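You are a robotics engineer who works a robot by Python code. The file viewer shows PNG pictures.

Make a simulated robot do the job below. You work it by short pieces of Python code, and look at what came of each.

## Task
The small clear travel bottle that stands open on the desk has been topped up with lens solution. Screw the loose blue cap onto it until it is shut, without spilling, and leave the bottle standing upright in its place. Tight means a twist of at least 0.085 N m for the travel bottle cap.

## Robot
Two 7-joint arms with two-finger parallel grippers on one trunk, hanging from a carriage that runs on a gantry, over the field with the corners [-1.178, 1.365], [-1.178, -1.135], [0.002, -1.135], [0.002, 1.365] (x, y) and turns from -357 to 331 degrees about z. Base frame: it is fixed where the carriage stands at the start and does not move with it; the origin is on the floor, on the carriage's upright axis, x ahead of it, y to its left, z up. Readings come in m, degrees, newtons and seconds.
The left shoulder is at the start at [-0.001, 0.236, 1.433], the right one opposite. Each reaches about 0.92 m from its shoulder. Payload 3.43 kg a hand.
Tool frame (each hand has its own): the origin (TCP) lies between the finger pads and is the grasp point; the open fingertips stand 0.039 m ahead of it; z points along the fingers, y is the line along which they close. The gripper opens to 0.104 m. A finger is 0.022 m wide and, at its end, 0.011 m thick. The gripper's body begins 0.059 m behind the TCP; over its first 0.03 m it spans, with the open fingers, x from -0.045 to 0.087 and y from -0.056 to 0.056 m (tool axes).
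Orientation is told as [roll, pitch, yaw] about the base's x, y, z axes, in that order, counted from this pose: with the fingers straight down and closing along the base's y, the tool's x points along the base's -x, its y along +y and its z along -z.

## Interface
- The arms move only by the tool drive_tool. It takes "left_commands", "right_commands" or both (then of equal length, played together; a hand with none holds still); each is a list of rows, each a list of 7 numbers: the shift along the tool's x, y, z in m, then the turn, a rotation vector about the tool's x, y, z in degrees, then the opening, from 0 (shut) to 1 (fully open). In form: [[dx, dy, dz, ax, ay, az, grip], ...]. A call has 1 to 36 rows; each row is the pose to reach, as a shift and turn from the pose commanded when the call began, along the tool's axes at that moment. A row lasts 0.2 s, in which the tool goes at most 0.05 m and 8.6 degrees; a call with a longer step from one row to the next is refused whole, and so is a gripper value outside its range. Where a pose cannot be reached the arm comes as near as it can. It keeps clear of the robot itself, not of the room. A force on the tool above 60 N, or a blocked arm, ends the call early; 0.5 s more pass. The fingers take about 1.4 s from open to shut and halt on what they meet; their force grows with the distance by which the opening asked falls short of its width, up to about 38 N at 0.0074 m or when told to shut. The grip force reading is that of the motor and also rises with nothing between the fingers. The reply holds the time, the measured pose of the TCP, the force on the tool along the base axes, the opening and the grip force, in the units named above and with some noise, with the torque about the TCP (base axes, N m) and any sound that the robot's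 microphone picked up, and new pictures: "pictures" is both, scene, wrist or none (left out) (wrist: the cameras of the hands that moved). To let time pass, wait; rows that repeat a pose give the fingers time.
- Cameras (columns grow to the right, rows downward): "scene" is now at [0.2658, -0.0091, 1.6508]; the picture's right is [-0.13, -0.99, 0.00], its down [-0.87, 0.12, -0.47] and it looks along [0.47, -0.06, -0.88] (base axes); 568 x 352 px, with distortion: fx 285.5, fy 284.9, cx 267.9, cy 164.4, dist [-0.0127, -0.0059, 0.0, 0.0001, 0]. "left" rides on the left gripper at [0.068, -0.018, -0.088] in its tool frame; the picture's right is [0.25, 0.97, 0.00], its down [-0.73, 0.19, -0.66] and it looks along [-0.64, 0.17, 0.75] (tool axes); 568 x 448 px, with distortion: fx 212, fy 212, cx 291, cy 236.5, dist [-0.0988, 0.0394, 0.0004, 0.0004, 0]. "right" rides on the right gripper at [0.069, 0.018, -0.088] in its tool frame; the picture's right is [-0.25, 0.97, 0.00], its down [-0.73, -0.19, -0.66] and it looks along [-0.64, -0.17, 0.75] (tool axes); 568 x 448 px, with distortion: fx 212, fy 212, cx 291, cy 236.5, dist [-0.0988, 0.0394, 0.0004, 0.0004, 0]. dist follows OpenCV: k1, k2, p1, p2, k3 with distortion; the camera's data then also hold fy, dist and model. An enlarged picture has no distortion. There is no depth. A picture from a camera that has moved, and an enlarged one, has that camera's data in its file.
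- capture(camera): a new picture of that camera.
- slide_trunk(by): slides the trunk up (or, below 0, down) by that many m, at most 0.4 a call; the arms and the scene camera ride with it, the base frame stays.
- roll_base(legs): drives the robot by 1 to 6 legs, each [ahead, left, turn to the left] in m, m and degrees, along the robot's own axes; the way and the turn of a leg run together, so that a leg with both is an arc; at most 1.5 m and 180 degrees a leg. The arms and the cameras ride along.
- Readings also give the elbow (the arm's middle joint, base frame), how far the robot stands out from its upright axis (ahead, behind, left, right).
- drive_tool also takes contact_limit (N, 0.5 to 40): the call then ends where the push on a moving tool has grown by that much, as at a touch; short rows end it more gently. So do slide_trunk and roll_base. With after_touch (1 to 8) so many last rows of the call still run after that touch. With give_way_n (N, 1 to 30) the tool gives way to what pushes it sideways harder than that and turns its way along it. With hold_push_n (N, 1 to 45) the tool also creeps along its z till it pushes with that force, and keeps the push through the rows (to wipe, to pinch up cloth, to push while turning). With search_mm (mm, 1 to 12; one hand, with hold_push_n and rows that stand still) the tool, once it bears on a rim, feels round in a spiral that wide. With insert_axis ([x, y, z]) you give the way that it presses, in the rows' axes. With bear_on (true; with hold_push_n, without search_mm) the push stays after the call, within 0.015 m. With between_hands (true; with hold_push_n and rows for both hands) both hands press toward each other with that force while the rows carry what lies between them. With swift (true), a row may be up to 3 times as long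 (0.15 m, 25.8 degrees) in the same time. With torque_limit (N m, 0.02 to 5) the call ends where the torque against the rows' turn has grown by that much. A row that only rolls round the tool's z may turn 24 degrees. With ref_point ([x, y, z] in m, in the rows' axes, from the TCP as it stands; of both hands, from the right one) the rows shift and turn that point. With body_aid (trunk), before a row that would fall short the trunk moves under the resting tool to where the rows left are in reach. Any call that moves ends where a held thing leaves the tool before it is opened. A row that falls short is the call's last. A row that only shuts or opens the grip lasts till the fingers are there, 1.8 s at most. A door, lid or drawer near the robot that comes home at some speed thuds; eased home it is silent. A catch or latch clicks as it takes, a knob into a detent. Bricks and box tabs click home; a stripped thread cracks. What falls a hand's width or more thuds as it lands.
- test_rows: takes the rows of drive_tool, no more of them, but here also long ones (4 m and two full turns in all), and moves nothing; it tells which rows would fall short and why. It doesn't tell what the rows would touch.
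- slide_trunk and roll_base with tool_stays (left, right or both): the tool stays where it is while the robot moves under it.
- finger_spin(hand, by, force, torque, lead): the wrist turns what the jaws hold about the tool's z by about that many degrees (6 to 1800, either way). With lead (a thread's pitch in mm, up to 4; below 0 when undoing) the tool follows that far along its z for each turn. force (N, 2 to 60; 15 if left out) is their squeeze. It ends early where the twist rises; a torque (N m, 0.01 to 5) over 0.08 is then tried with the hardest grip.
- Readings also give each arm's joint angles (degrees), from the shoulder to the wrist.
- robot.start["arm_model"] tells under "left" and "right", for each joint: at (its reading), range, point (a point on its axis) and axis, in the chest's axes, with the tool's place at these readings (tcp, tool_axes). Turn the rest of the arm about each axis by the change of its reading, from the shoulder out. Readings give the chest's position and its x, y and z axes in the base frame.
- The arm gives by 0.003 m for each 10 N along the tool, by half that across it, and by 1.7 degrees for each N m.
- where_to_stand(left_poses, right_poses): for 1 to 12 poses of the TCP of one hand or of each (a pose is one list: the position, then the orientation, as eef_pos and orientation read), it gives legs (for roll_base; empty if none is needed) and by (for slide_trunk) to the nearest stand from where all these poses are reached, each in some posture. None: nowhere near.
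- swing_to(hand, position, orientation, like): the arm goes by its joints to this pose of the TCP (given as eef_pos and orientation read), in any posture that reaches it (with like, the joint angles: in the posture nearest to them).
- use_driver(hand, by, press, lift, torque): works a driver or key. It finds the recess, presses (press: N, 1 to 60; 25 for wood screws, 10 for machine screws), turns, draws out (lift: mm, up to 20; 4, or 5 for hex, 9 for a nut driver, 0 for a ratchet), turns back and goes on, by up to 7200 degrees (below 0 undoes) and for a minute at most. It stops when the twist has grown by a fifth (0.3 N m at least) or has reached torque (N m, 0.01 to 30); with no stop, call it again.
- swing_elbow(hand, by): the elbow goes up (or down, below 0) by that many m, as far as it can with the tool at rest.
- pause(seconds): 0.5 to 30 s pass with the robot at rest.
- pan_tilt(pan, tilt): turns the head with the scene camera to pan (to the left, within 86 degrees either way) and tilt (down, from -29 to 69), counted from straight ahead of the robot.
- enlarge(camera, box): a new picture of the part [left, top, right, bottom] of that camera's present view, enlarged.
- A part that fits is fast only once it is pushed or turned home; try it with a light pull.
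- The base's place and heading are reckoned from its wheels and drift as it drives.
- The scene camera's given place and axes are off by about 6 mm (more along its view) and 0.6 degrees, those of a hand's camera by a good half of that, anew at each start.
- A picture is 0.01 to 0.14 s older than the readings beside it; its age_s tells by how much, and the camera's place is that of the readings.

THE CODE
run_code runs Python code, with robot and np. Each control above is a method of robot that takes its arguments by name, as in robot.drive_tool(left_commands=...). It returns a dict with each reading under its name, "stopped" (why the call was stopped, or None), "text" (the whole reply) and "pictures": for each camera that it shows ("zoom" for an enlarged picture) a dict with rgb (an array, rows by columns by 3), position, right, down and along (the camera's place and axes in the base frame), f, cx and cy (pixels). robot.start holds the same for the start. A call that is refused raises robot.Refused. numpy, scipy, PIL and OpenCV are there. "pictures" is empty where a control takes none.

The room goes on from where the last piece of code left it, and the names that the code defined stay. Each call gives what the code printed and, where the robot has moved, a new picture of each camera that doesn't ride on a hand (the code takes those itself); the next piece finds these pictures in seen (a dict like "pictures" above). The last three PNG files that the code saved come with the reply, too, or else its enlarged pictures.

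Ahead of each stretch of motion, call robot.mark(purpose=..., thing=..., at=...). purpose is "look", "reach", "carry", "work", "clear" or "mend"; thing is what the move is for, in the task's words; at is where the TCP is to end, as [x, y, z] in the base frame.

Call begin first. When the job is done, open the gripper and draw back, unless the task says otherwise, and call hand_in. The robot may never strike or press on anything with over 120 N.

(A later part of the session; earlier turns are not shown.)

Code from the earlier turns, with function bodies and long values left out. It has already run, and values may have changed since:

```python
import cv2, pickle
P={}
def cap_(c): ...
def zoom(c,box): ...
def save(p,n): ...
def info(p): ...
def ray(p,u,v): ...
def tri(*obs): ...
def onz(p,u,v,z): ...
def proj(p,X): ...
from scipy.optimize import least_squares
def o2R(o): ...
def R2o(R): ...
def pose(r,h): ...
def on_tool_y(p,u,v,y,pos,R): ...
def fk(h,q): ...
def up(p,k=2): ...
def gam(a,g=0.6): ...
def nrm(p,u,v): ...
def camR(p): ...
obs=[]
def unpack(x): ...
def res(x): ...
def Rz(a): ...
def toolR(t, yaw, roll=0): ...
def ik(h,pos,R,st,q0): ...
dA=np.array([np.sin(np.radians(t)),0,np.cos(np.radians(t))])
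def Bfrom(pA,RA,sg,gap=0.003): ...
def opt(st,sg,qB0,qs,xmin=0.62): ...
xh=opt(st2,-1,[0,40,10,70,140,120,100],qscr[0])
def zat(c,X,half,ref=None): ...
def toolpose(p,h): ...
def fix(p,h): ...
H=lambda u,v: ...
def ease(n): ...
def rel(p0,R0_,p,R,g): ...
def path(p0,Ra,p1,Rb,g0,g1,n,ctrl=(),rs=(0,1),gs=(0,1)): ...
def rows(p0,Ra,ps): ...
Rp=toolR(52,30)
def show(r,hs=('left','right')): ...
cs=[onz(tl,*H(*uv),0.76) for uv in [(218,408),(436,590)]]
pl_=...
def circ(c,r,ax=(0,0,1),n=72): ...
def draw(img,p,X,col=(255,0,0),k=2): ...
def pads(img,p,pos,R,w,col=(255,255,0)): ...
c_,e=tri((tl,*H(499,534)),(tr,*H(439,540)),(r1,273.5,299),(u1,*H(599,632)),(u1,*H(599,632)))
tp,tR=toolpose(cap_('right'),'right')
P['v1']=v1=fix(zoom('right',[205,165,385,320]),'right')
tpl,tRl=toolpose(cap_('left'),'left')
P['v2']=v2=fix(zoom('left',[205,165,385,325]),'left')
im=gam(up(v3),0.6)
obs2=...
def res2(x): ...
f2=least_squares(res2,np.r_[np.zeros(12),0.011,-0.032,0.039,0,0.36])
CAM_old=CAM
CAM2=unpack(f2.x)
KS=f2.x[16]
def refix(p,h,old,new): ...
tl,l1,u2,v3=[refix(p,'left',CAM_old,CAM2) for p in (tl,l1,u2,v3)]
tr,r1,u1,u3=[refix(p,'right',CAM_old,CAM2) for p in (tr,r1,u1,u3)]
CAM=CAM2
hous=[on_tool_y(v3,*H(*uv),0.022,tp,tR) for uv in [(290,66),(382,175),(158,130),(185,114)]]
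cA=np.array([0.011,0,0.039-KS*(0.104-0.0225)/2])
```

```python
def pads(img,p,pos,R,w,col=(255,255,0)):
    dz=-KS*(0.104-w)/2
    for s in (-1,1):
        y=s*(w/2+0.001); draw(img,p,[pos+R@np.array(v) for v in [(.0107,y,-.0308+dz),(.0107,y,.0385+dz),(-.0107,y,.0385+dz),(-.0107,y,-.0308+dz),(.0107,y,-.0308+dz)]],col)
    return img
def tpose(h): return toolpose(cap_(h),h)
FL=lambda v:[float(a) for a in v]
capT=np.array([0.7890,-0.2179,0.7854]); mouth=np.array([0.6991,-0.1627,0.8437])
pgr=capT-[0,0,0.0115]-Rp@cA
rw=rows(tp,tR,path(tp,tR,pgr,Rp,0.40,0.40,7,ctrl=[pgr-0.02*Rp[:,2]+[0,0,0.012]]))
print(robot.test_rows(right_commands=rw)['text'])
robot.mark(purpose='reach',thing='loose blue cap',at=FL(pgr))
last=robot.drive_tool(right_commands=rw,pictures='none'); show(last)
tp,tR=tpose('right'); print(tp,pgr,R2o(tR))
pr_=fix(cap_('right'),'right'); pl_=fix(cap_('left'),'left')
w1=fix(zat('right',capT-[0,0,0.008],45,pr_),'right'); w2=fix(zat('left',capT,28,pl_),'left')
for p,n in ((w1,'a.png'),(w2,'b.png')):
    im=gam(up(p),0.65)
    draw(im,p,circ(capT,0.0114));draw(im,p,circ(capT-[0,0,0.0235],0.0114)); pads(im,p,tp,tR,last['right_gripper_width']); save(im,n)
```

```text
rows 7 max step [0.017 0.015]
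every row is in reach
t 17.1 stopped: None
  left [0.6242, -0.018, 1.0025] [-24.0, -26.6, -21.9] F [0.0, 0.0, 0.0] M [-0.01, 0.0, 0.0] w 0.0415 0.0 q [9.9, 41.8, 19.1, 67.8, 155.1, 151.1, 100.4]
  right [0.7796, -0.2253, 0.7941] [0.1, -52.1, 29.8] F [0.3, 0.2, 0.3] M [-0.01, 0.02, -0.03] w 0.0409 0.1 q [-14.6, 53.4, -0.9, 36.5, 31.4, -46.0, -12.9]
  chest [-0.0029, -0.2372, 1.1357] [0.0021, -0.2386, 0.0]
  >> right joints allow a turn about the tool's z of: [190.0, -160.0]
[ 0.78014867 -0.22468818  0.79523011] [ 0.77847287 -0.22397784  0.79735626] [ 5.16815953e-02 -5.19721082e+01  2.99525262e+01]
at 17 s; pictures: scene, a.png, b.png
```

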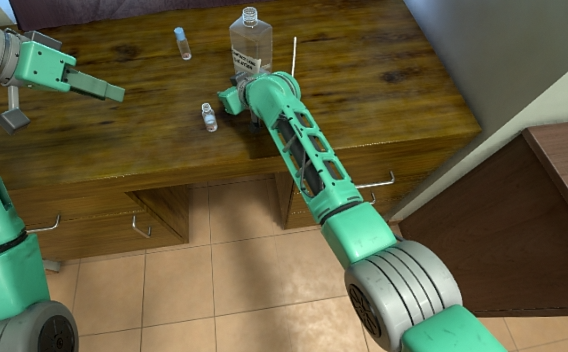

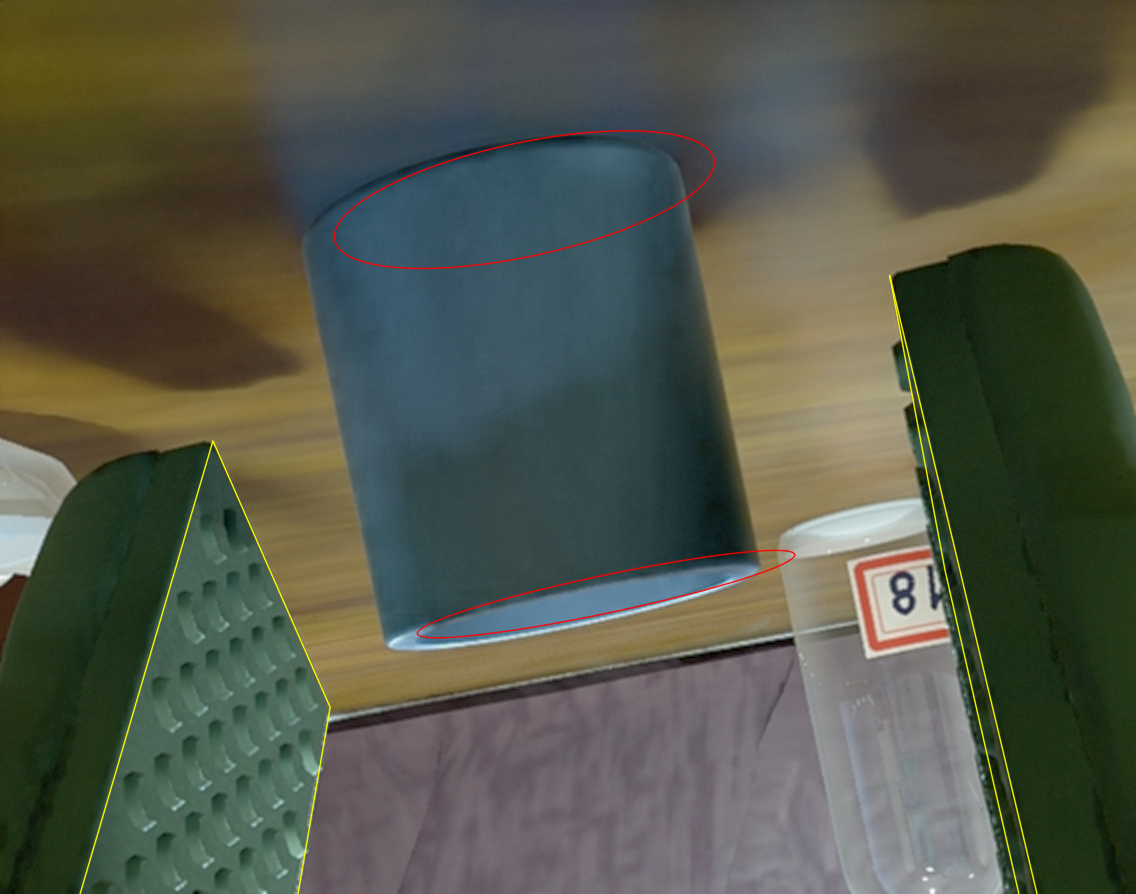

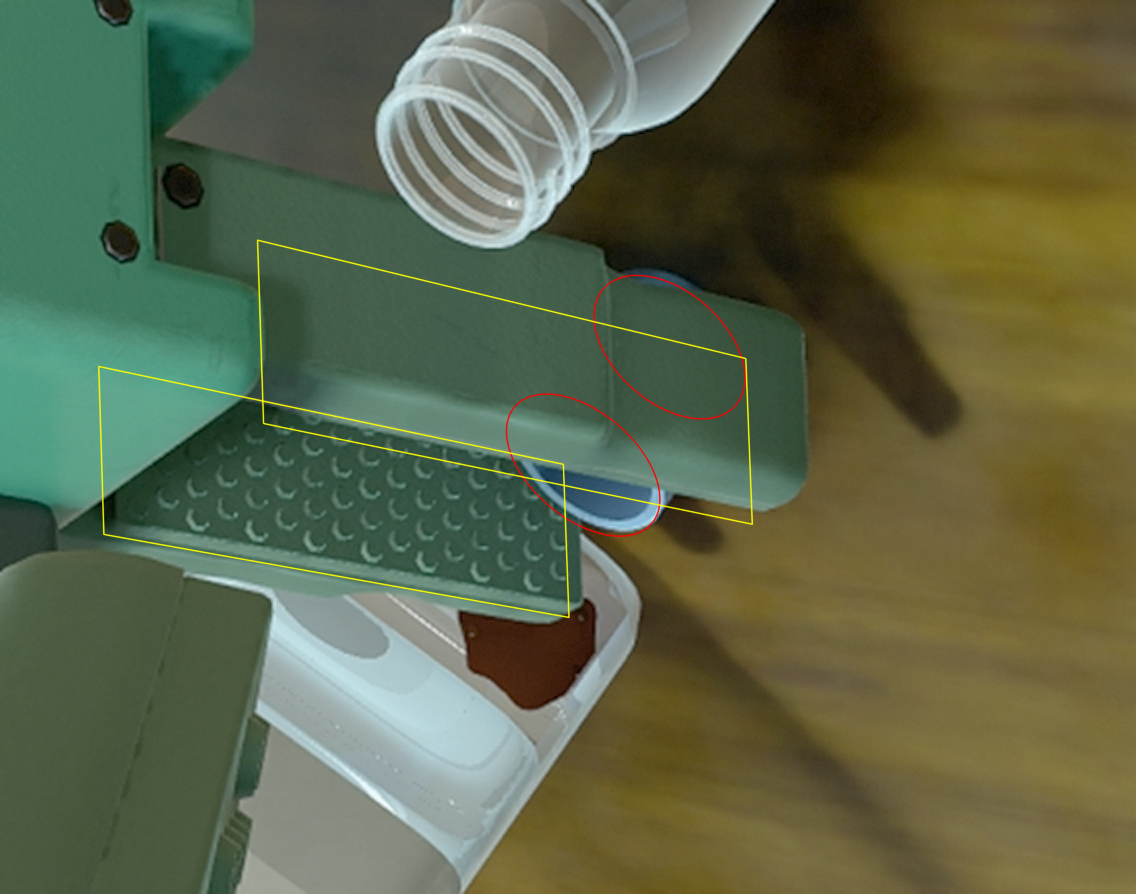

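```python
gA=0.18
last=robot.drive_tool(right_commands=[[0,0,0,0,0,0,gA]],pictures='none'); show(last)
tp,tR=tpose('right'); print(tp,R2o(tR))
w1=fix(zat('right',capT-[0,0,0.008],45,pr_),'right')
im=gam(up(w1),0.6); pads(im,w1,tp,tR,last['right_gripper_width']); save(im,'a.png')
```

```text
t 18.7 stopped: None
  left [0.6261, -0.0177, 1.0016] [-24.0, -26.6, -21.9] F [-0.3, 0.3, -0.5] M [0.02, -0.01, 0.04] w 0.0415 0.1 q [9.9, 41.8, 19.1, 67.8, 155.1, 151.1, 100.4]
  right [0.7797, -0.2254, 0.7943] [0.1, -52.1, 29.8] F [0.2, -0.5, -0.7] M [0.0, 0.0, 0.02] w 0.0226 15.2 q [-14.6, 53.3, -0.9, 36.5, 31.4, -46.0, -12.9]
  chest [-0.0029, -0.2372, 1.1357] [0.0021, -0.2386, 0.0]
  >> left_mean force: [-0.17, -0.03, -0.08]
  >> right_mean force: [-0.14, -0.15, 0.01]
  >> right joints allow a turn about the tool's z of: [190.0, -160.0]
[ 0.78015846 -0.224914    0.79535883] [  0.05771733 -51.98741533  29.93381245]
at 19 s; pictures: scene, a.png
```

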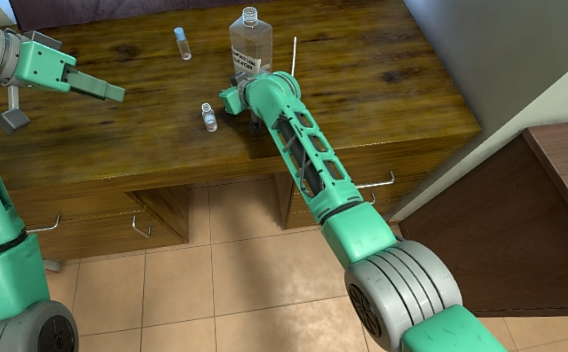

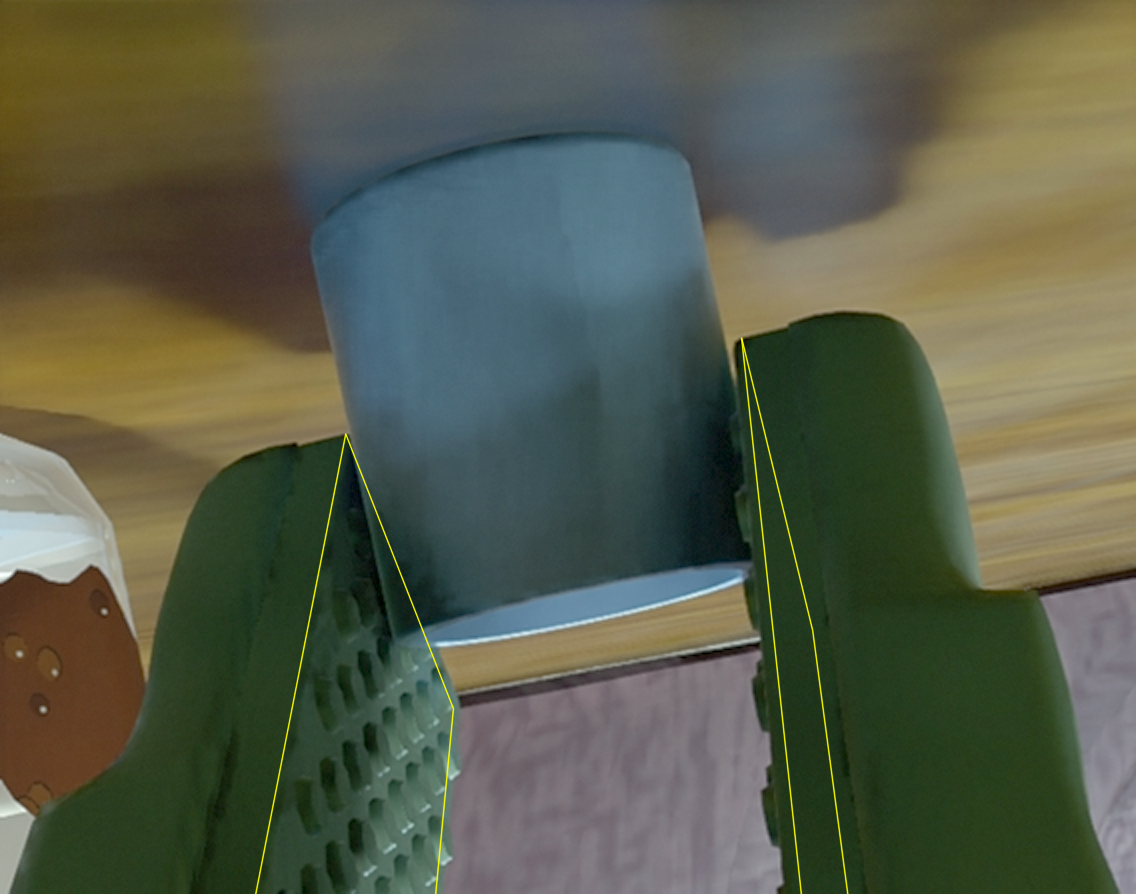

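```python
def intool(p,t_,R):
    q=dict(p); q['position']=R.T@(p['position']-t_)
    for k in ('right','down','along'): q[k]=R.T@p[k]
    return q
def side_res(p,uv,c,ax,r):
    o,d=ray(p,*H(*uv)); n=np.cross(d,ax); n/=np.linalg.norm(n); return abs((c-o)@n)-r
def circ_res(p,uv,c,ax,r):
    o,d=ray(p,*H(*uv)); C=circ(c,r,ax,180)-o; C=C-np.outer(C@d,d)
    a=C[:-1];b=C[1:]-a; s=np.clip(-(a*b).sum(1)/(b*b).sum(1),0,1); q=a+s[:,None]*b; i=np.argmin((q*q).sum(1))
    return np.linalg.norm(q[i])*np.sign(np.cross(b[i],q[i])@d)
w1t=intool(w1,tp,tR); RC=0.0114
def rf(x):
    c=x[:3]; ax=-dA; L=x[3]
    r=[side_res(w1t,uv,c,ax,RC) for uv in [(312,250),(345,420),(690,175),(730,380)]]
    r+=[circ_res(w1t,uv,c,ax,RC-0.0005) for uv in [(400,173),(490,146),(590,132)]]
    r+=[circ_res(w1t,uv,c+ax*L,ax,RC) for uv in [(500,611),(600,583),(600,621),(500,640)]]
    return np.array(r)*1000
ff=least_squares(rf,np.r_[cA+0.01*dA,0.0235],x_scale=0.001); print(ff.x.round(4),ff.fun.round(2)); endA=ff.x[:3].copy(); print('rel corner',(endA-cA)@dA,(endA-cA)@np.cross(dA,[0,1,0]))
endA[1]=0
tpl,tRl=tpose('left'); cb=np.array([0,-0.2378,0])
pB2=cb+Rz(-15)@(tpl-cb); RB2=Rz(-15)@tRl
_,Rrel=Bfrom(np.zeros(3),np.eye(3),-1)
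RA2=RB2@Rrel.T; ZE=0.0095
pA2=pB2+RB2[:,2]*(ZE+0.04)-RA2@endA
print(pB2,pA2,R2o(RA2))
ps=path(tp,tR,pA2,RA2,gA,gA,32,ctrl=[tp+[-0.01,-0.005,0.14],tp+[-0.10,-0.04,0.21],pA2+[0.0,-0.02,0.05]],rs=(0.12,1))
rw=rows(tp,tR,ps)
import itertools
def boxpts(x,y,z,n=5): return [np.array(v) for v in itertools.product(*[np.linspace(*a,n) for a in (x,y,z)])]
def handpts(h,w):
    s=1 if h=='right' else -1; dz=-KS*(0.104-w)/2
    return np.array(boxpts((-.011,.011),(-w/2-.012,w/2+.012),(0,.039+dz))+boxpts((-.011,.011),(-w/2-.022,w/2+.022),(-.06,0.01+dz))+boxpts((-.03,.03),(-.056,.056),(-.115,-.059))+boxpts((-.05,-.03),(-.02,.02),(-.115,-.065))+boxpts((.06,.097),(s*.005,s*.04),(-.12,-.08))+boxpts((-.045,.045),(-.045,.045),(-.26,-.115)))
def clear(h,p,R,w):
    X=p+handpts(h,w)@R.T
    def cyl(c,r,top): return np.min(np.hypot(np.maximum(0,np.hypot(X[:,0]-c[0],X[:,1]-c[1])-r),np.maximum(0,X[:,2]-top)))
    e=(cs[1]-cs[0]);e/=np.linalg.norm(e); D=X-[0.8313,-0.2862,0]; nn=np.array([-e[1],e[0],0])
    big=np.min(np.sqrt(np.maximum(0,abs(D@e)-0.042)**2+np.maximum(0,abs(D@nn)-0.028)**2+np.maximum(0,X[:,2]-0.97)**2))
    return np.round([cyl(mouth,0.015,0.845),big,X[:,2].min()-0.762],3)
for p,R,g in ps[::3]+[ps[-1]]: print(p.round(3),clear('right',p,R,0.023))
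print(ik('right',pA2,RA2,(-0.2378,0,1.136),xh[:7]))
print(robot.test_rows(right_commands=rw)['text'])
```

```text
[ 0.0196 -0.0002  0.0299  0.0244] [-0.07  0.09  0.04 -0.06  0.08  0.03 -0.11  0.18 -0.11  0.04  0.03]
rel corner 0.010385557213274754 -0.0006485468263809505
[ 0.66003497 -0.18633165  1.00031025] [ 0.65872939 -0.2408719   0.93626394] [116.07083079  60.36135693  -7.59136792]
rows 32 max step [0.015 7.291]
[ 0.78  -0.225  0.802] [0.024 0.006 0.013]
[ 0.775 -0.227  0.832] [0.031 0.007 0.043]
[ 0.765 -0.231  0.87 ] [0.05  0.011 0.082]
[ 0.748 -0.237  0.91 ] [0.069 0.028 0.116]
[ 0.726 -0.245  0.943] [0.096 0.047 0.147]
[ 0.702 -0.251  0.966] [0.107 0.069 0.17 ]
[ 0.683 -0.254  0.974] [0.118 0.086 0.173]
[ 0.669 -0.254  0.972] [0.115 0.094 0.153]
[ 0.662 -0.25   0.961] [0.108 0.096 0.127]
[ 0.659 -0.246  0.949] [0.099 0.099 0.088]
[ 0.659 -0.242  0.939] [0.091 0.101 0.064]
[ 0.659 -0.241  0.936] [0.089 0.101 0.059]
(array([ -5.,  19.,  15.,  64., 116., -62.,  81.]), 0.0, 0.607)
every row is in reach
at 19 s; pictures: scene
```

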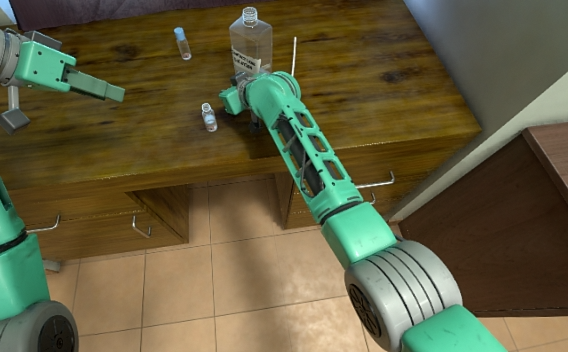

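```python
ps=path(tp,tR,pA2,RA2,gA,gA,29,ctrl=[tp+[-0.04,-0.005,0.13],tp+[-0.11,-0.03,0.17],pA2+[0.0,-0.015,0.02]],rs=(0.12,1))
rw=rows(tp,tR,ps)
cl=np.array([clear('right',p,R,0.023) for p,R,g in ps]); print(cl[::3])
tx=robot.test_rows(right_commands=rw)['text']; print(tx)
if tx.startswith('every') and cl[3:].min()>0.01:
    robot.mark(purpose='carry',thing='loose blue cap',at=FL(pA2))
    last=robot.drive_tool(right_commands=rw,pictures='none'); show(last)
    tp,tR=tpose('right'); print(tp,R2o(tR))
    pr_=fix(cap_('right'),'right')
    w1=fix(zat('right',tp+tR@(endA-0.012*dA),45,pr_),'right')
    im=gam(up(w1),0.6); pads(im,w1,tp,tR,last['right_gripper_width'])
    for L in (0,0.0243): draw(im,w1,circ(tp+tR@(endA-L*dA),RC,tR@dA))
    save(im,'a.png')
```

```text
rows 29 max step [0.015 8.052]
[[0.023 0.007 0.013]
 [0.032 0.014 0.044]
 [0.043 0.026 0.081]
 [0.059 0.045 0.111]
 [0.08  0.063 0.135]
 [0.091 0.08  0.153]
 [0.095 0.092 0.137]
 [0.094 0.095 0.122]
 [0.092 0.098 0.084]
 [0.09  0.101 0.063]]
every row is in reach
t 25.0 stopped: None
  left [0.626, -0.0177, 1.0016] [-24.0, -26.6, -22.0] F [-1.1, 0.3, 0.0] M [-0.02, 0.01, -0.01] w 0.0415 0.0 q [9.9, 41.8, 19.1, 67.8, 155.1, 151.1, 100.4]
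  right [0.6568, -0.2407, 0.935] [116.0, 60.0, -7.9] F [0.5, 0.1, 1.1] M [-0.01, -0.01, 0.01] w 0.0226 14.9 q [-5.7, 16.5, 22.4, 58.1, 117.3, -62.2, 78.8]
  chest [-0.0029, -0.2372, 1.1357] [0.0021, -0.2386, 0.0]
  >> right joints allow a turn about the tool's z of: [100.0, -250.0]
[ 0.65773183 -0.2386867   0.93416638] [116.26329596  59.97549105  -7.71170475]
at 25 s; pictures: scene, a.png
```

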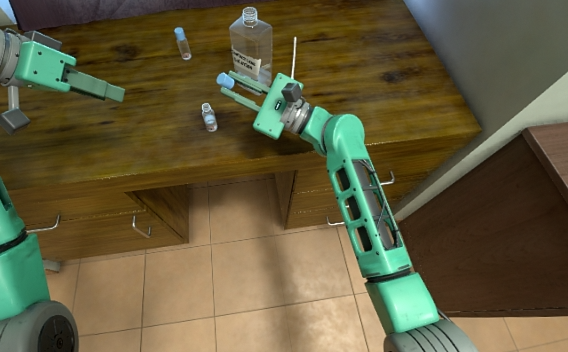

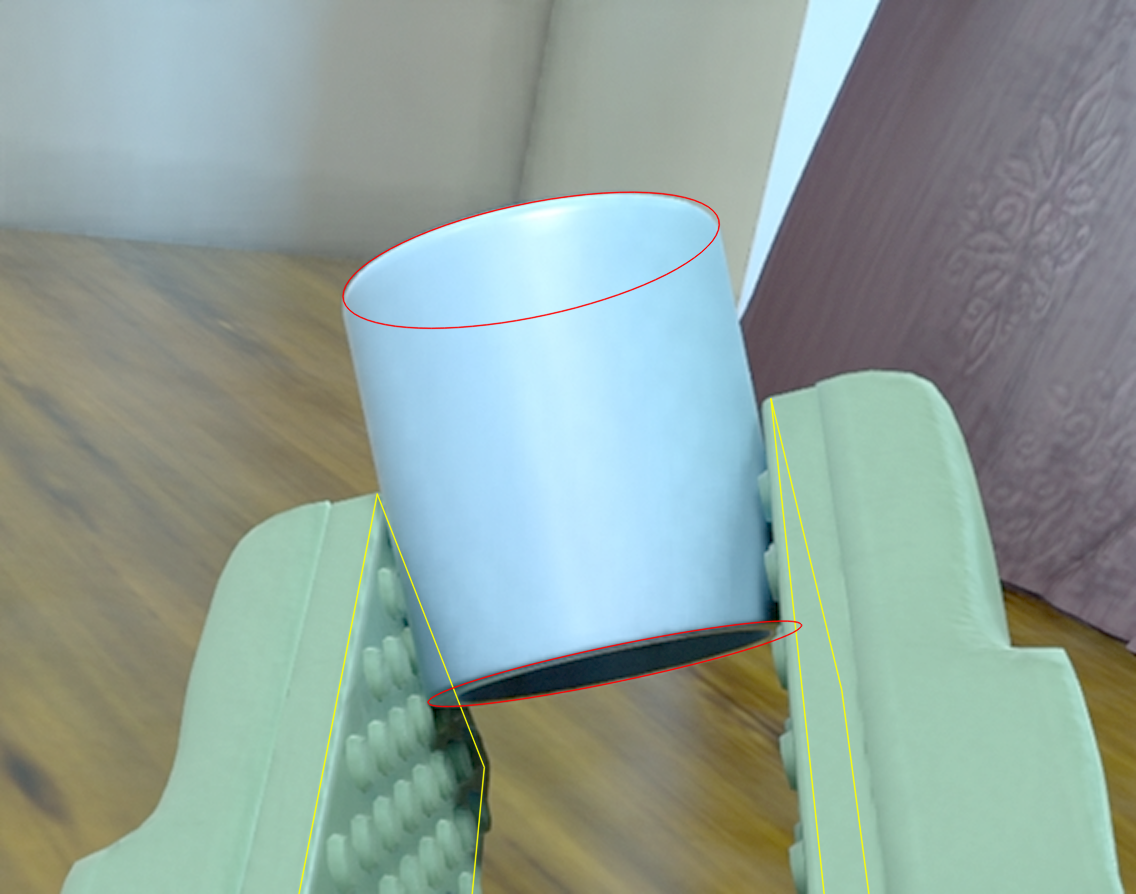

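```python
robot.mark(purpose='reach',thing='loose blue cap',at=FL(pB2))
last=robot.roll_base(legs=[[0,0,-15]],tool_stays='right'); show(last)
tp,tR=tpose('right'); tpl,tRl=tpose('left')
eB=tRl.T@(tp+tR@endA-tpl); print('cap end in left tool',eB,'axis',tRl.T@tR@-dA,'yA',tRl.T@tR[:,1])
def both_views(ha=60,hb=45):
    pr_=fix(cap_('right'),'right'); pl_=fix(cap_('left'),'left'); out=[]
    X=tp+tR@endA
    for h,ref,n,hf in (('right',pr_,'a.png',ha),('left',pl_,'b.png',hb)):
        p=fix(zat(h,X,hf,ref),h); im=gam(up(p),0.8)
        pads(im,p,tp,tR,last['right_gripper_width']); pads(im,p,tpl,tRl,last['left_gripper_width'],(255,0,255))
        for L in (0,0.0243): draw(im,p,circ(tp+tR@(endA-L*dA),RC,tR@dA))
        save(im,n); out.append(p)
    return out
x1,x2=both_views()
```

```text
t 27.9 stopped: None
  left [0.6591, -0.1857, 1.0018] [-24.1, -26.5, -36.8] F [0.1, 1.3, 0.1] M [0.03, -0.01, 0.01] w 0.0415 0.1 q [9.9, 41.8, 19.1, 67.8, 155.1, 151.1, 100.4]
  right [0.6587, -0.2365, 0.9358] [116.1, 60.1, -7.3] F [0.2, -0.6, 0.1] M [0.0, -0.02, -0.02] w 0.0226 14.4 q [-19.3, 35.6, 13.5, 40.7, 123.5, -66.3, 71.9]
  chest [-0.001, -0.2361, 1.1364] [-0.0018, -0.2398, -15.3]
cap end in left tool [0.00152042 0.00029568 0.04836069] axis [-0.00381409  0.00535555  0.99997839] yA [-0.99998874 -0.00284523 -0.0037989 ]
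at 28 s; pictures: scene, a.png, b.png
```

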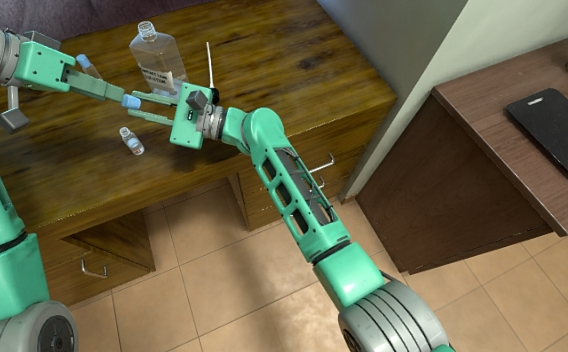

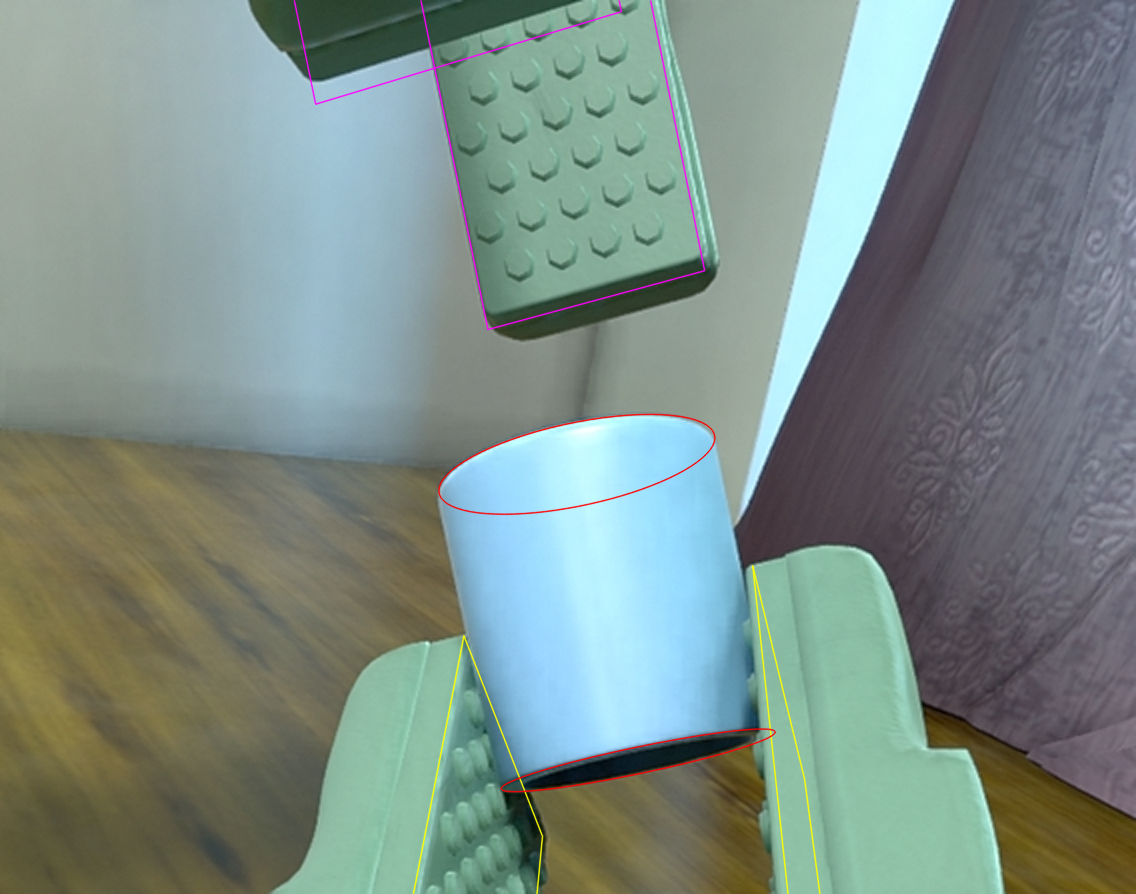

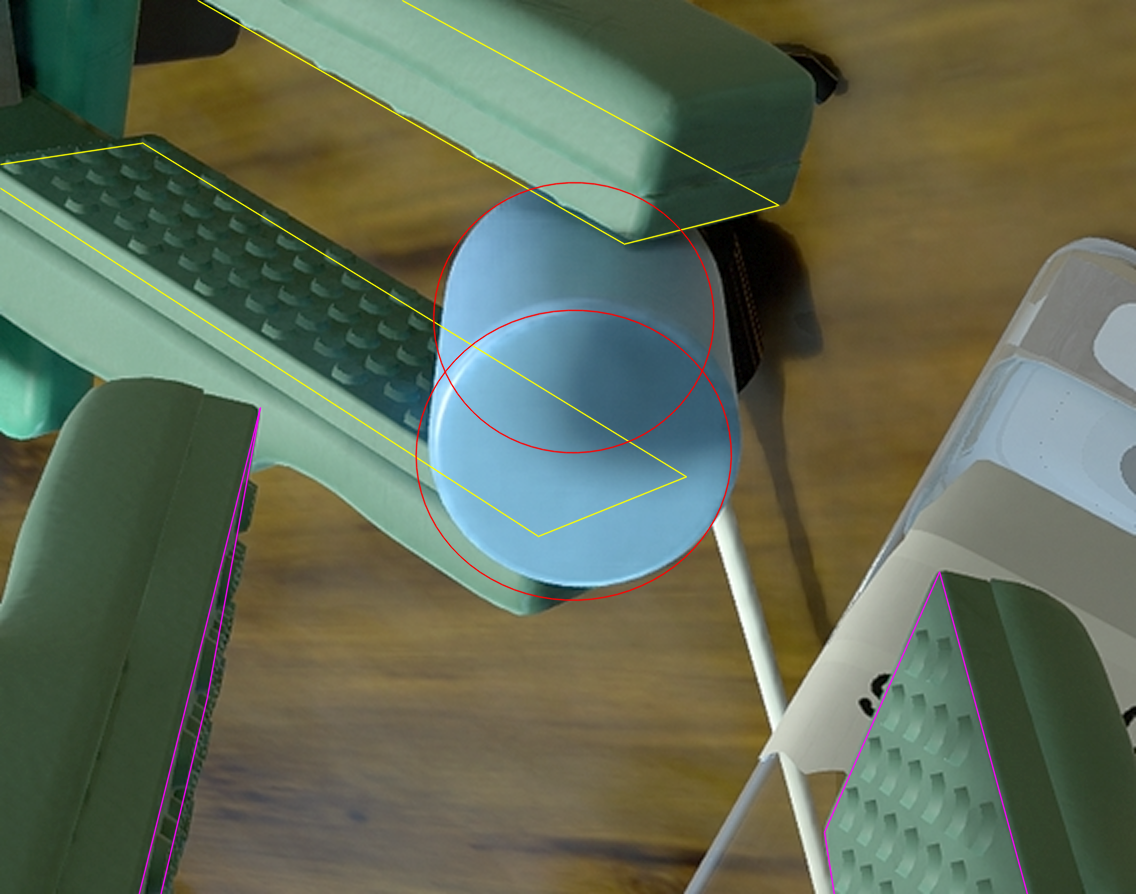

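```python
ZE=0.0082; corrB=np.array([0.0001,0.0007,0.0012])
RA2=tRl@Rrel.T; pA3=tpl+tRl@(np.array([0,0,ZE])-corrB)-RA2@endA
rw=rows(tp,tR,path(tp,tR,pA3,RA2,gA,gA,5))
robot.mark(purpose='carry',thing='loose blue cap',at=FL(pA3))
last=robot.drive_tool(right_commands=rw,pictures='none'); show(last)
tp,tR=tpose('right'); tpl,tRl=tpose('left')
eB=tRl.T@(tp+tR@endA-tpl); print('cap end in left tool',eB+corrB,'axis',tRl.T@tR@-dA,'yA',tRl.T@tR[:,1])
x1,x2=both_views()
```

```text
rows 5 max step [0.011 0.111]
t 29.4 stopped: None
  left [0.6593, -0.1859, 1.0019] [-24.1, -26.5, -36.8] F [1.2, 0.7, 0.2] M [-0.04, 0.02, -0.02] w 0.0415 0.0 q [9.9, 41.8, 19.1, 67.8, 155.1, 151.1, 100.4]
  right [0.6548, -0.2177, 0.9701] [116.3, 60.6, -7.2] F [-0.2, -0.6, 0.2] M [0.01, 0.03, -0.02] w 0.0226 14.7 q [-21.3, 33.0, 17.7, 44.5, 118.6, -62.1, 77.0]
  chest [-0.0009, -0.2362, 1.1364] [-0.0018, -0.2398, -15.3]
  >> right joints allow a turn about the tool's z of: [100.0, -250.0]
cap end in left tool [ 0.00073114 -0.0010117   0.01068738] axis [0.00180056 0.00216813 0.99999603] yA [-0.9999966   0.00188765  0.00179647]
at 29 s; pictures: scene, a.png, b.png
```

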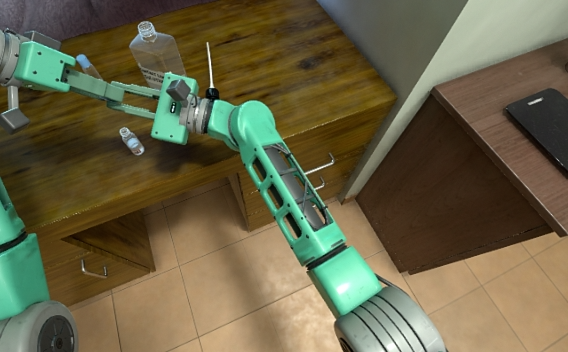

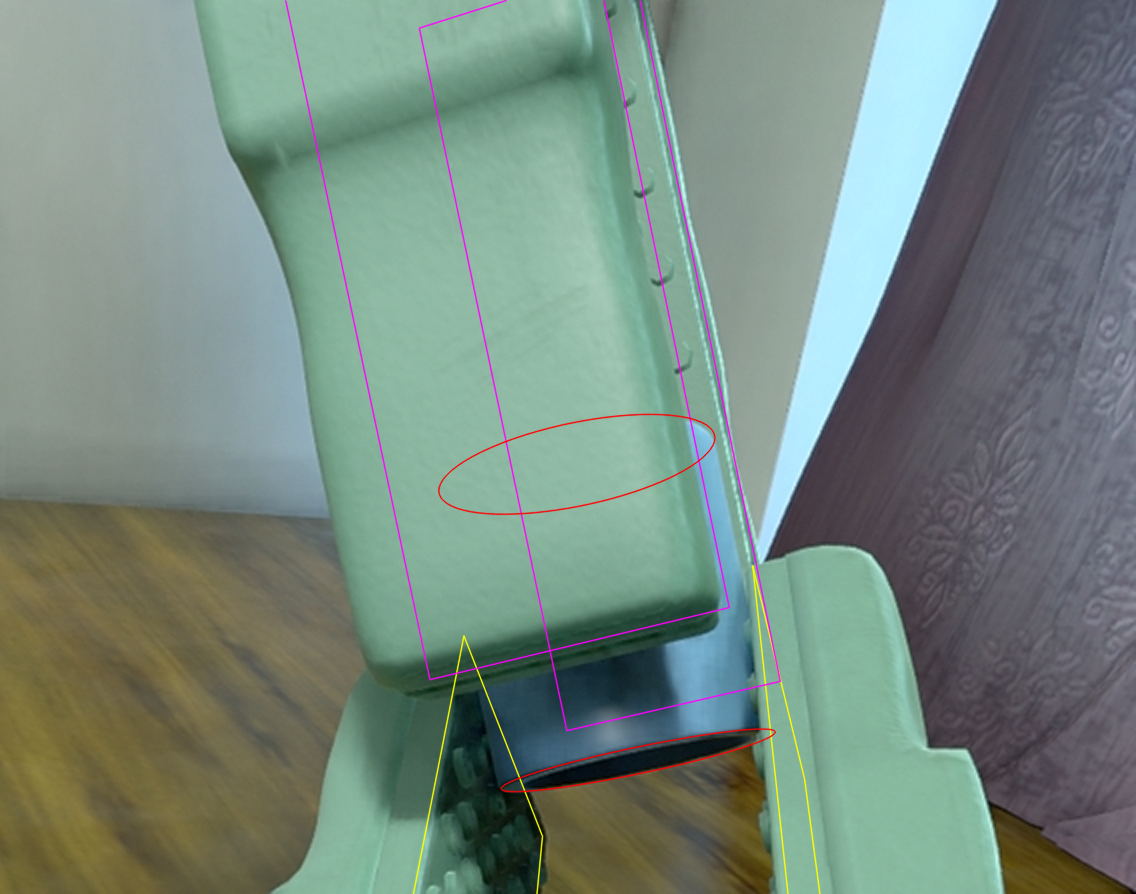

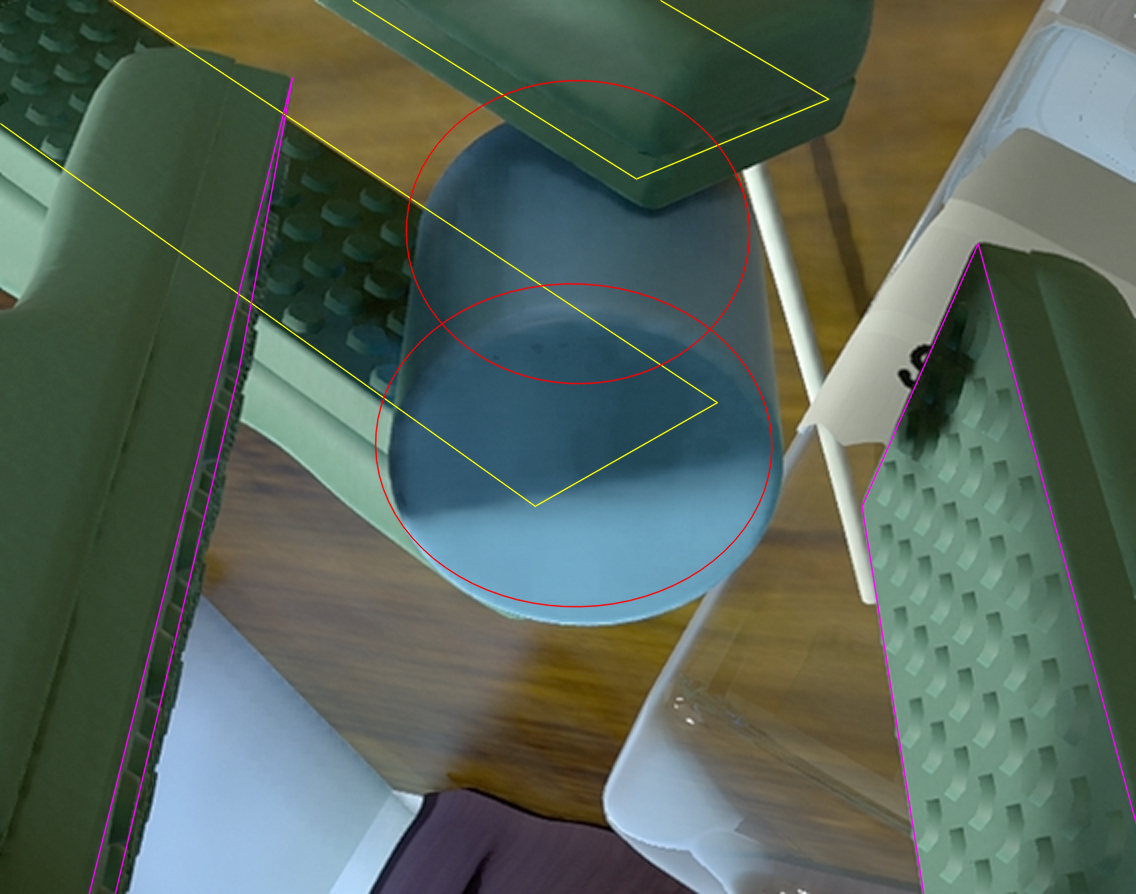

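```python
x1t=intool(x1,tp,tR); x2t=intool(x2,tpl,tRl); RBA=tRl.T@tR
def ptres(p,uv,X):
    o,d=ray(p,*H(*uv)); D=X-o; return list(D-(D@d)*d)
def rf(e):
    tBA=e-RBA@endA; A2B=lambda X:tBA+RBA@np.array(X); B2A=lambda X:RBA.T@(np.array(X)-tBA)
    ax=RBA@-dA
    zA=.0385-KS*(0.104-0.0226)/2; zB=.0385-KS*(0.104-0.0415)/2
    sy=np.sign((RBA@x1t['position']+tBA)[1])
    r=[side_res(x2t,uv,e,ax,RC) for uv in [(405,310),(391,420),(770,290),(781,420)]]
    r+=[circ_res(x2t,uv,e,ax,RC-0.0004) for uv in [(585,625),(700,596),(740,564)]]
    r+=ptres(x2t,(650,212),A2B([.0107,-.0123,zA]))+ptres(x2t,(840,129),A2B([-.0107,-.0123,zA]))
    r+=ptres(x1t,(722,627),B2A([-.0107,sy*.0217,zB]))+ptres(x1t,(420,698),B2A([.0107,sy*.0217,zB]))
    return np.array(r)*1000
ff=least_squares(rf,eB,x_scale=0.001); print(ff.x.round(4),ff.fun.round(2))
```

```text
[-0.0002 -0.0007  0.0081] [ 0.18  0.12  0.29  0.07 -0.21 -0.13 -0.11  0.28 -0.14  0.17  0.34 -0.08
  0.18 -0.   -0.14 -0.01 -0.06 -0.11 -0.07]
at 29 s; pictures: none, as the robot has not moved
```

```python
gB=0.165
robot.mark(purpose='reach',thing='loose blue cap',at=FL(tpl))
last=robot.drive_tool(left_commands=[[0,0,0,0,0,0,gB]],pictures='none'); show(last)
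if 0.019<last['left_gripper_width']<0.0245 and last['left_grasp_force']>10:
    robot.mark(purpose='clear',thing='loose blue cap',at=FL(tp))
    last=robot.drive_tool(right_commands=[[0,0,0,0,0,0,0.5]],pictures='none'); show(last)
tp,tR=tpose('right'); tpl,tRl=tpose('left')
x1,x2=both_views()
```

```text
t 30.9 stopped: None
  left [0.6587, -0.1861, 1.0005] [-24.1, -26.6, -36.9] F [0.6, -0.9, -0.4] M [-0.06, -0.09, 0.05] w 0.0229 22.4 q [9.8, 41.8, 19.1, 67.9, 155.2, 151.1, 100.3]
  right [0.6548, -0.2175, 0.97] [116.3, 60.6, -7.2] F [0.0, 0.1, 0.3] M [0.02, 0.07, -0.07] w 0.0226 14.9 q [-21.4, 33.0, 17.7, 44.5, 118.6, -62.1, 77.0]
  chest [-0.001, -0.2362, 1.1364] [-0.0018, -0.2398, -15.3]
  >> left_mean force: [-0.41, -0.58, -0.15]
  >> right_mean force: [0.5, 0.51, 0.05]
  >> left joints allow a turn about the tool's z of: [270.0, -70.0]
t 32.1 stopped: None
  left [0.6589, -0.186, 1.0005] [-24.1, -26.5, -36.8] F [0.0, -0.2, -0.1] M [-0.02, 0.01, 0.02] w 0.0229 22.0 q [9.8, 41.8, 19.1, 67.8, 155.1, 151.1, 100.4]
  right [0.6548, -0.2175, 0.97] [116.3, 60.6, -7.3] F [-0.3, 0.4, -0.3] M [-0.02, -0.02, -0.02] w 0.0518 0.0 q [-21.4, 33.0, 17.7, 44.5, 118.6, -62.1, 77.0]
  chest [-0.001, -0.2362, 1.1364] [-0.0018, -0.2398, -15.3]
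  >> left_mean force: [-0.07, -0.13, 0.16]
  >> right_mean force: [0.21, 0.33, 0.02]
  >> right joints allow a turn about the tool's z of: [100.0, -250.0]
at 32 s; pictures: scene, a.png, b.png
```

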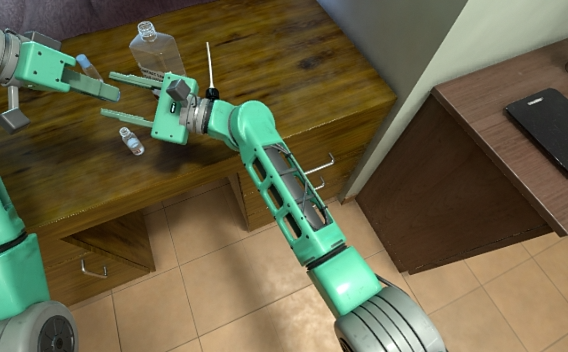

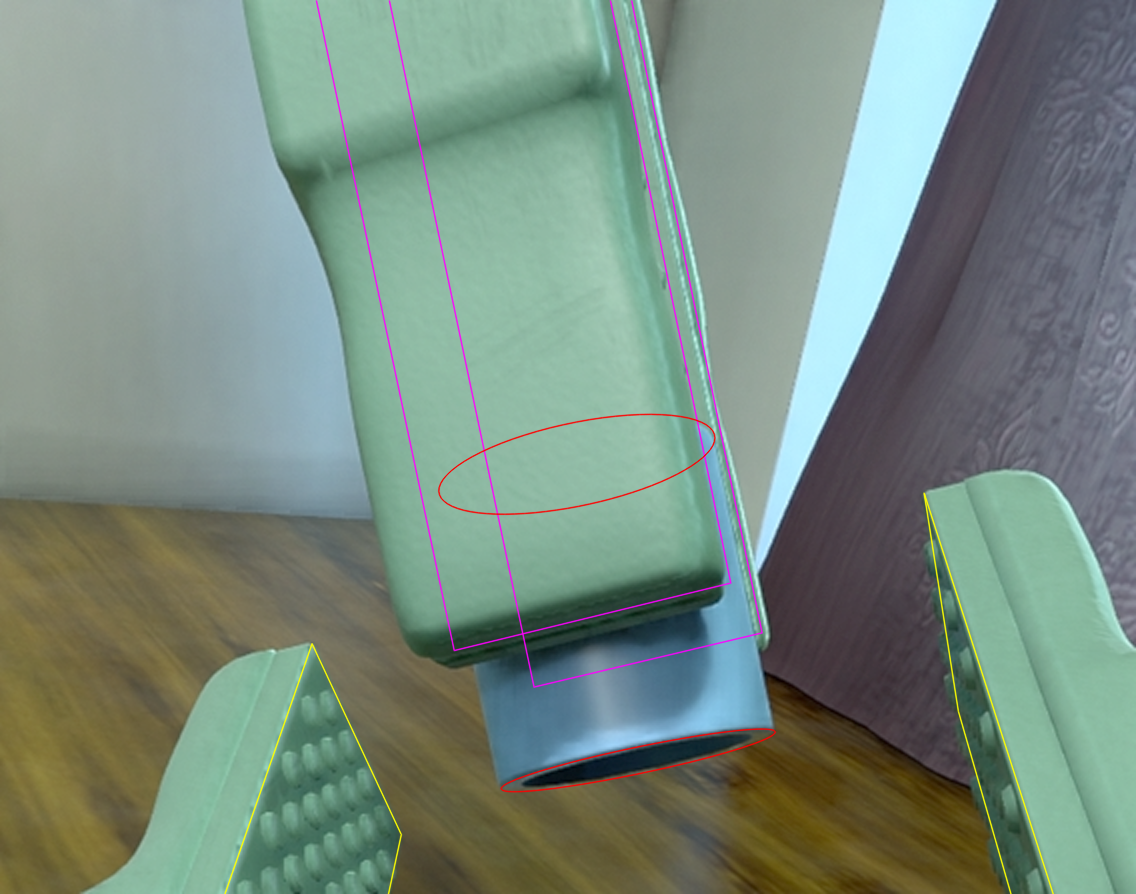

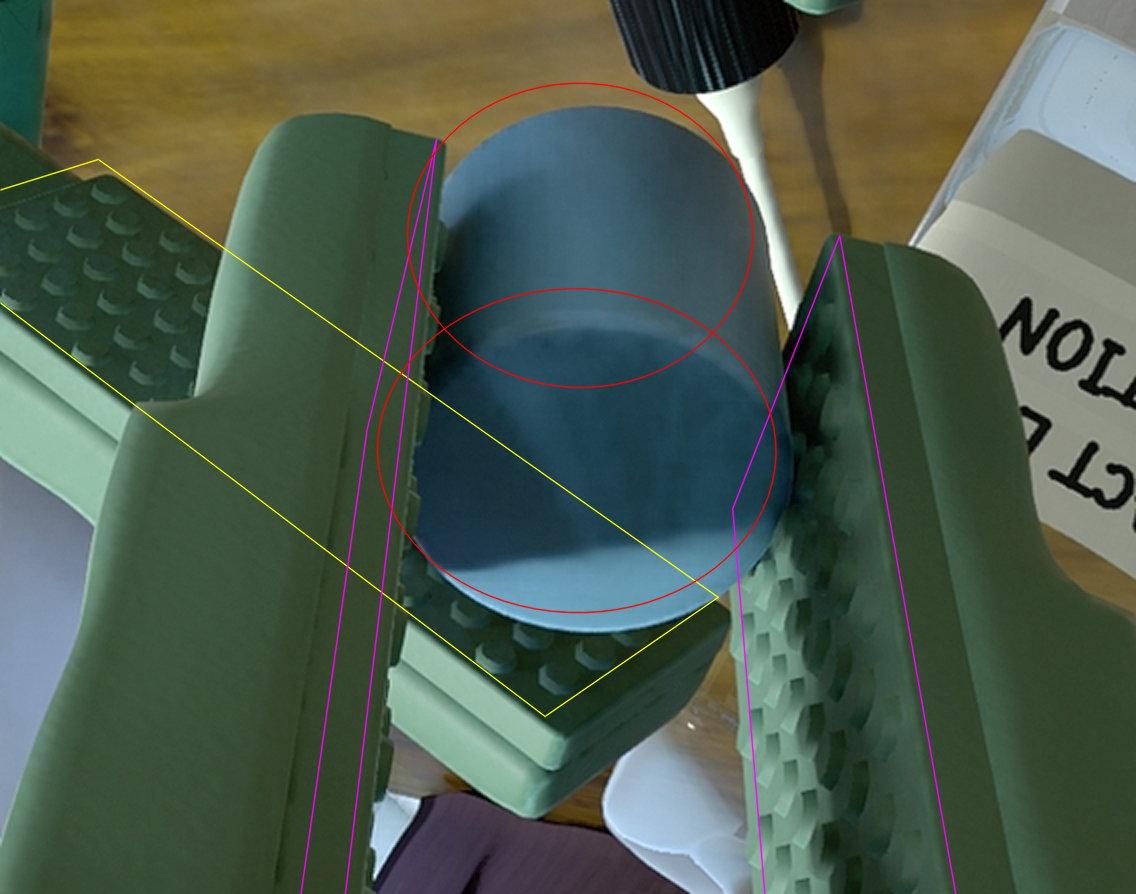

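```python
def on_tool_x(p,u,v,x,pos,R):
    o,d=ray(p,u,v); o=R.T@(o-pos); d=R.T@d
    return (o+d*(x-o[0])/d[0]).round(4)
g3=fix(P['g3'],'right'); t0,R00=toolpose(P['g3'],'right')
print('finger outer',[on_tool_x(g3,*uv,0.010,t0,R00) for uv in [(205,55),(272,101),(340,160),(548,358)]])
tv,Rv=np.array([0.73113985,-0.24886503,0.86172538]),o2R([0.1215,-51.9766,29.91])
print('box',[on_tool_y(v3,*H(*uv),0.02,tv,Rv) for uv in [(470,715),(300,700)]],'body',[on_tool_y(v3,*H(*uv),0.056,tv,Rv) for uv in [(535,375),(537,578),(255,305),(255,540)]])
st3=(-0.2365,-15,1.136)
qc=np.array(last['right_joint angles'])
def holdpose(t,yaw,h,roll=180,za=0.015):
    R=toolR(t,yaw,roll); return np.array([mouth[0],mouth[1],h])-R[:,2]*za,R
from scipy.spatial import cKDTree
Bp=handpts('left',0.031); Brz=np.c_[np.hypot(Bp[:,0],Bp[:,1]),0.853-Bp[:,2]]; T=cKDTree(Brz)
for t_,yaw,h,roll in [(72,35,.792,180),(72,42,.792,180),(72,50,.792,180),(76,35,.795,180),(76,42,.795,180),(76,50,.795,180),(62,22,.797,0)]:
    p,R=holdpose(t_,yaw,h,roll); X=p+handpts('right',0.028)[250:]@R.T
    d=T.query(np.c_[np.hypot(X[:,0]-mouth[0],X[:,1]-mouth[1]),X[:,2]])[0].min()
    print(t_,yaw,roll,ik('right',p,R,st3,np.array([-30,35,10,40,50,-40,150. if roll else 0])),round(d,3),clear('right',p,R,0.05))
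pl_=fix(cap_('left'),'left'); save(pl_,'a.png')
y1=fix(zat('left',mouth-[0,0,0.03],45,pl_),'left'); im=up(y1); draw(im,y1,circ(mouth,0.0085)); draw(im,y1,circ([mouth[0],mouth[1],0.762],0.014)); save(im,'b.png')
```

```text
finger outer [array([0.01  , 0.0636, 0.0331]), array([0.01  , 0.0664, 0.0079]), array([ 0.01  ,  0.0669, -0.0136]), array([ 0.01  ,  0.0663, -0.0524])]
box [array([-0.0424,  0.02  , -0.0657]), array([-0.0436,  0.02  , -0.0995])] body [array([ 0.022 ,  0.056 , -0.0591]), array([-0.0216,  0.056 , -0.0596]), array([ 0.0212,  0.056 , -0.1099]), array([-0.0241,  0.056 , -0.1103])]
72 35 180 (array([-32.,  35.,   9.,  44.,  54., -28., 137.]), 0.0, 0.666) 0.002 [0.    0.109 0.007]
72 42 180 (array([-30.,  39.,   8.,  39.,  69., -35., 123.]), 0.0, 0.676) 0.002 [0.    0.105 0.007]
72 50 180 (array([-27.,  46.,   5.,  31.,  82., -44., 112.]), 0.0, 0.691) 0.002 [0.    0.095 0.007]
76 35 180 (array([-32.,  34.,   9.,  43.,  65., -24., 125.]), 0.0, 0.667) 0.005 [0.    0.109 0.004]
76 42 180 (array([-29.,  38.,   7.,  39.,  79., -33., 113.]), 0.0, 0.677) 0.005 [0.    0.106 0.004]
76 50 180 (array([-27.,  46.,   4.,  30.,  91., -43., 104.]), 0.0, 0.692) 0.005 [0.    0.095 0.004]
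62 22 0 (array([-37.,  36.,  11.,  47.,  10., -36.,   8.]), 0.0, 0.657) 0.01 [ 0.     0.112 -0.006]
at 32 s; pictures: a.png, b.png
```

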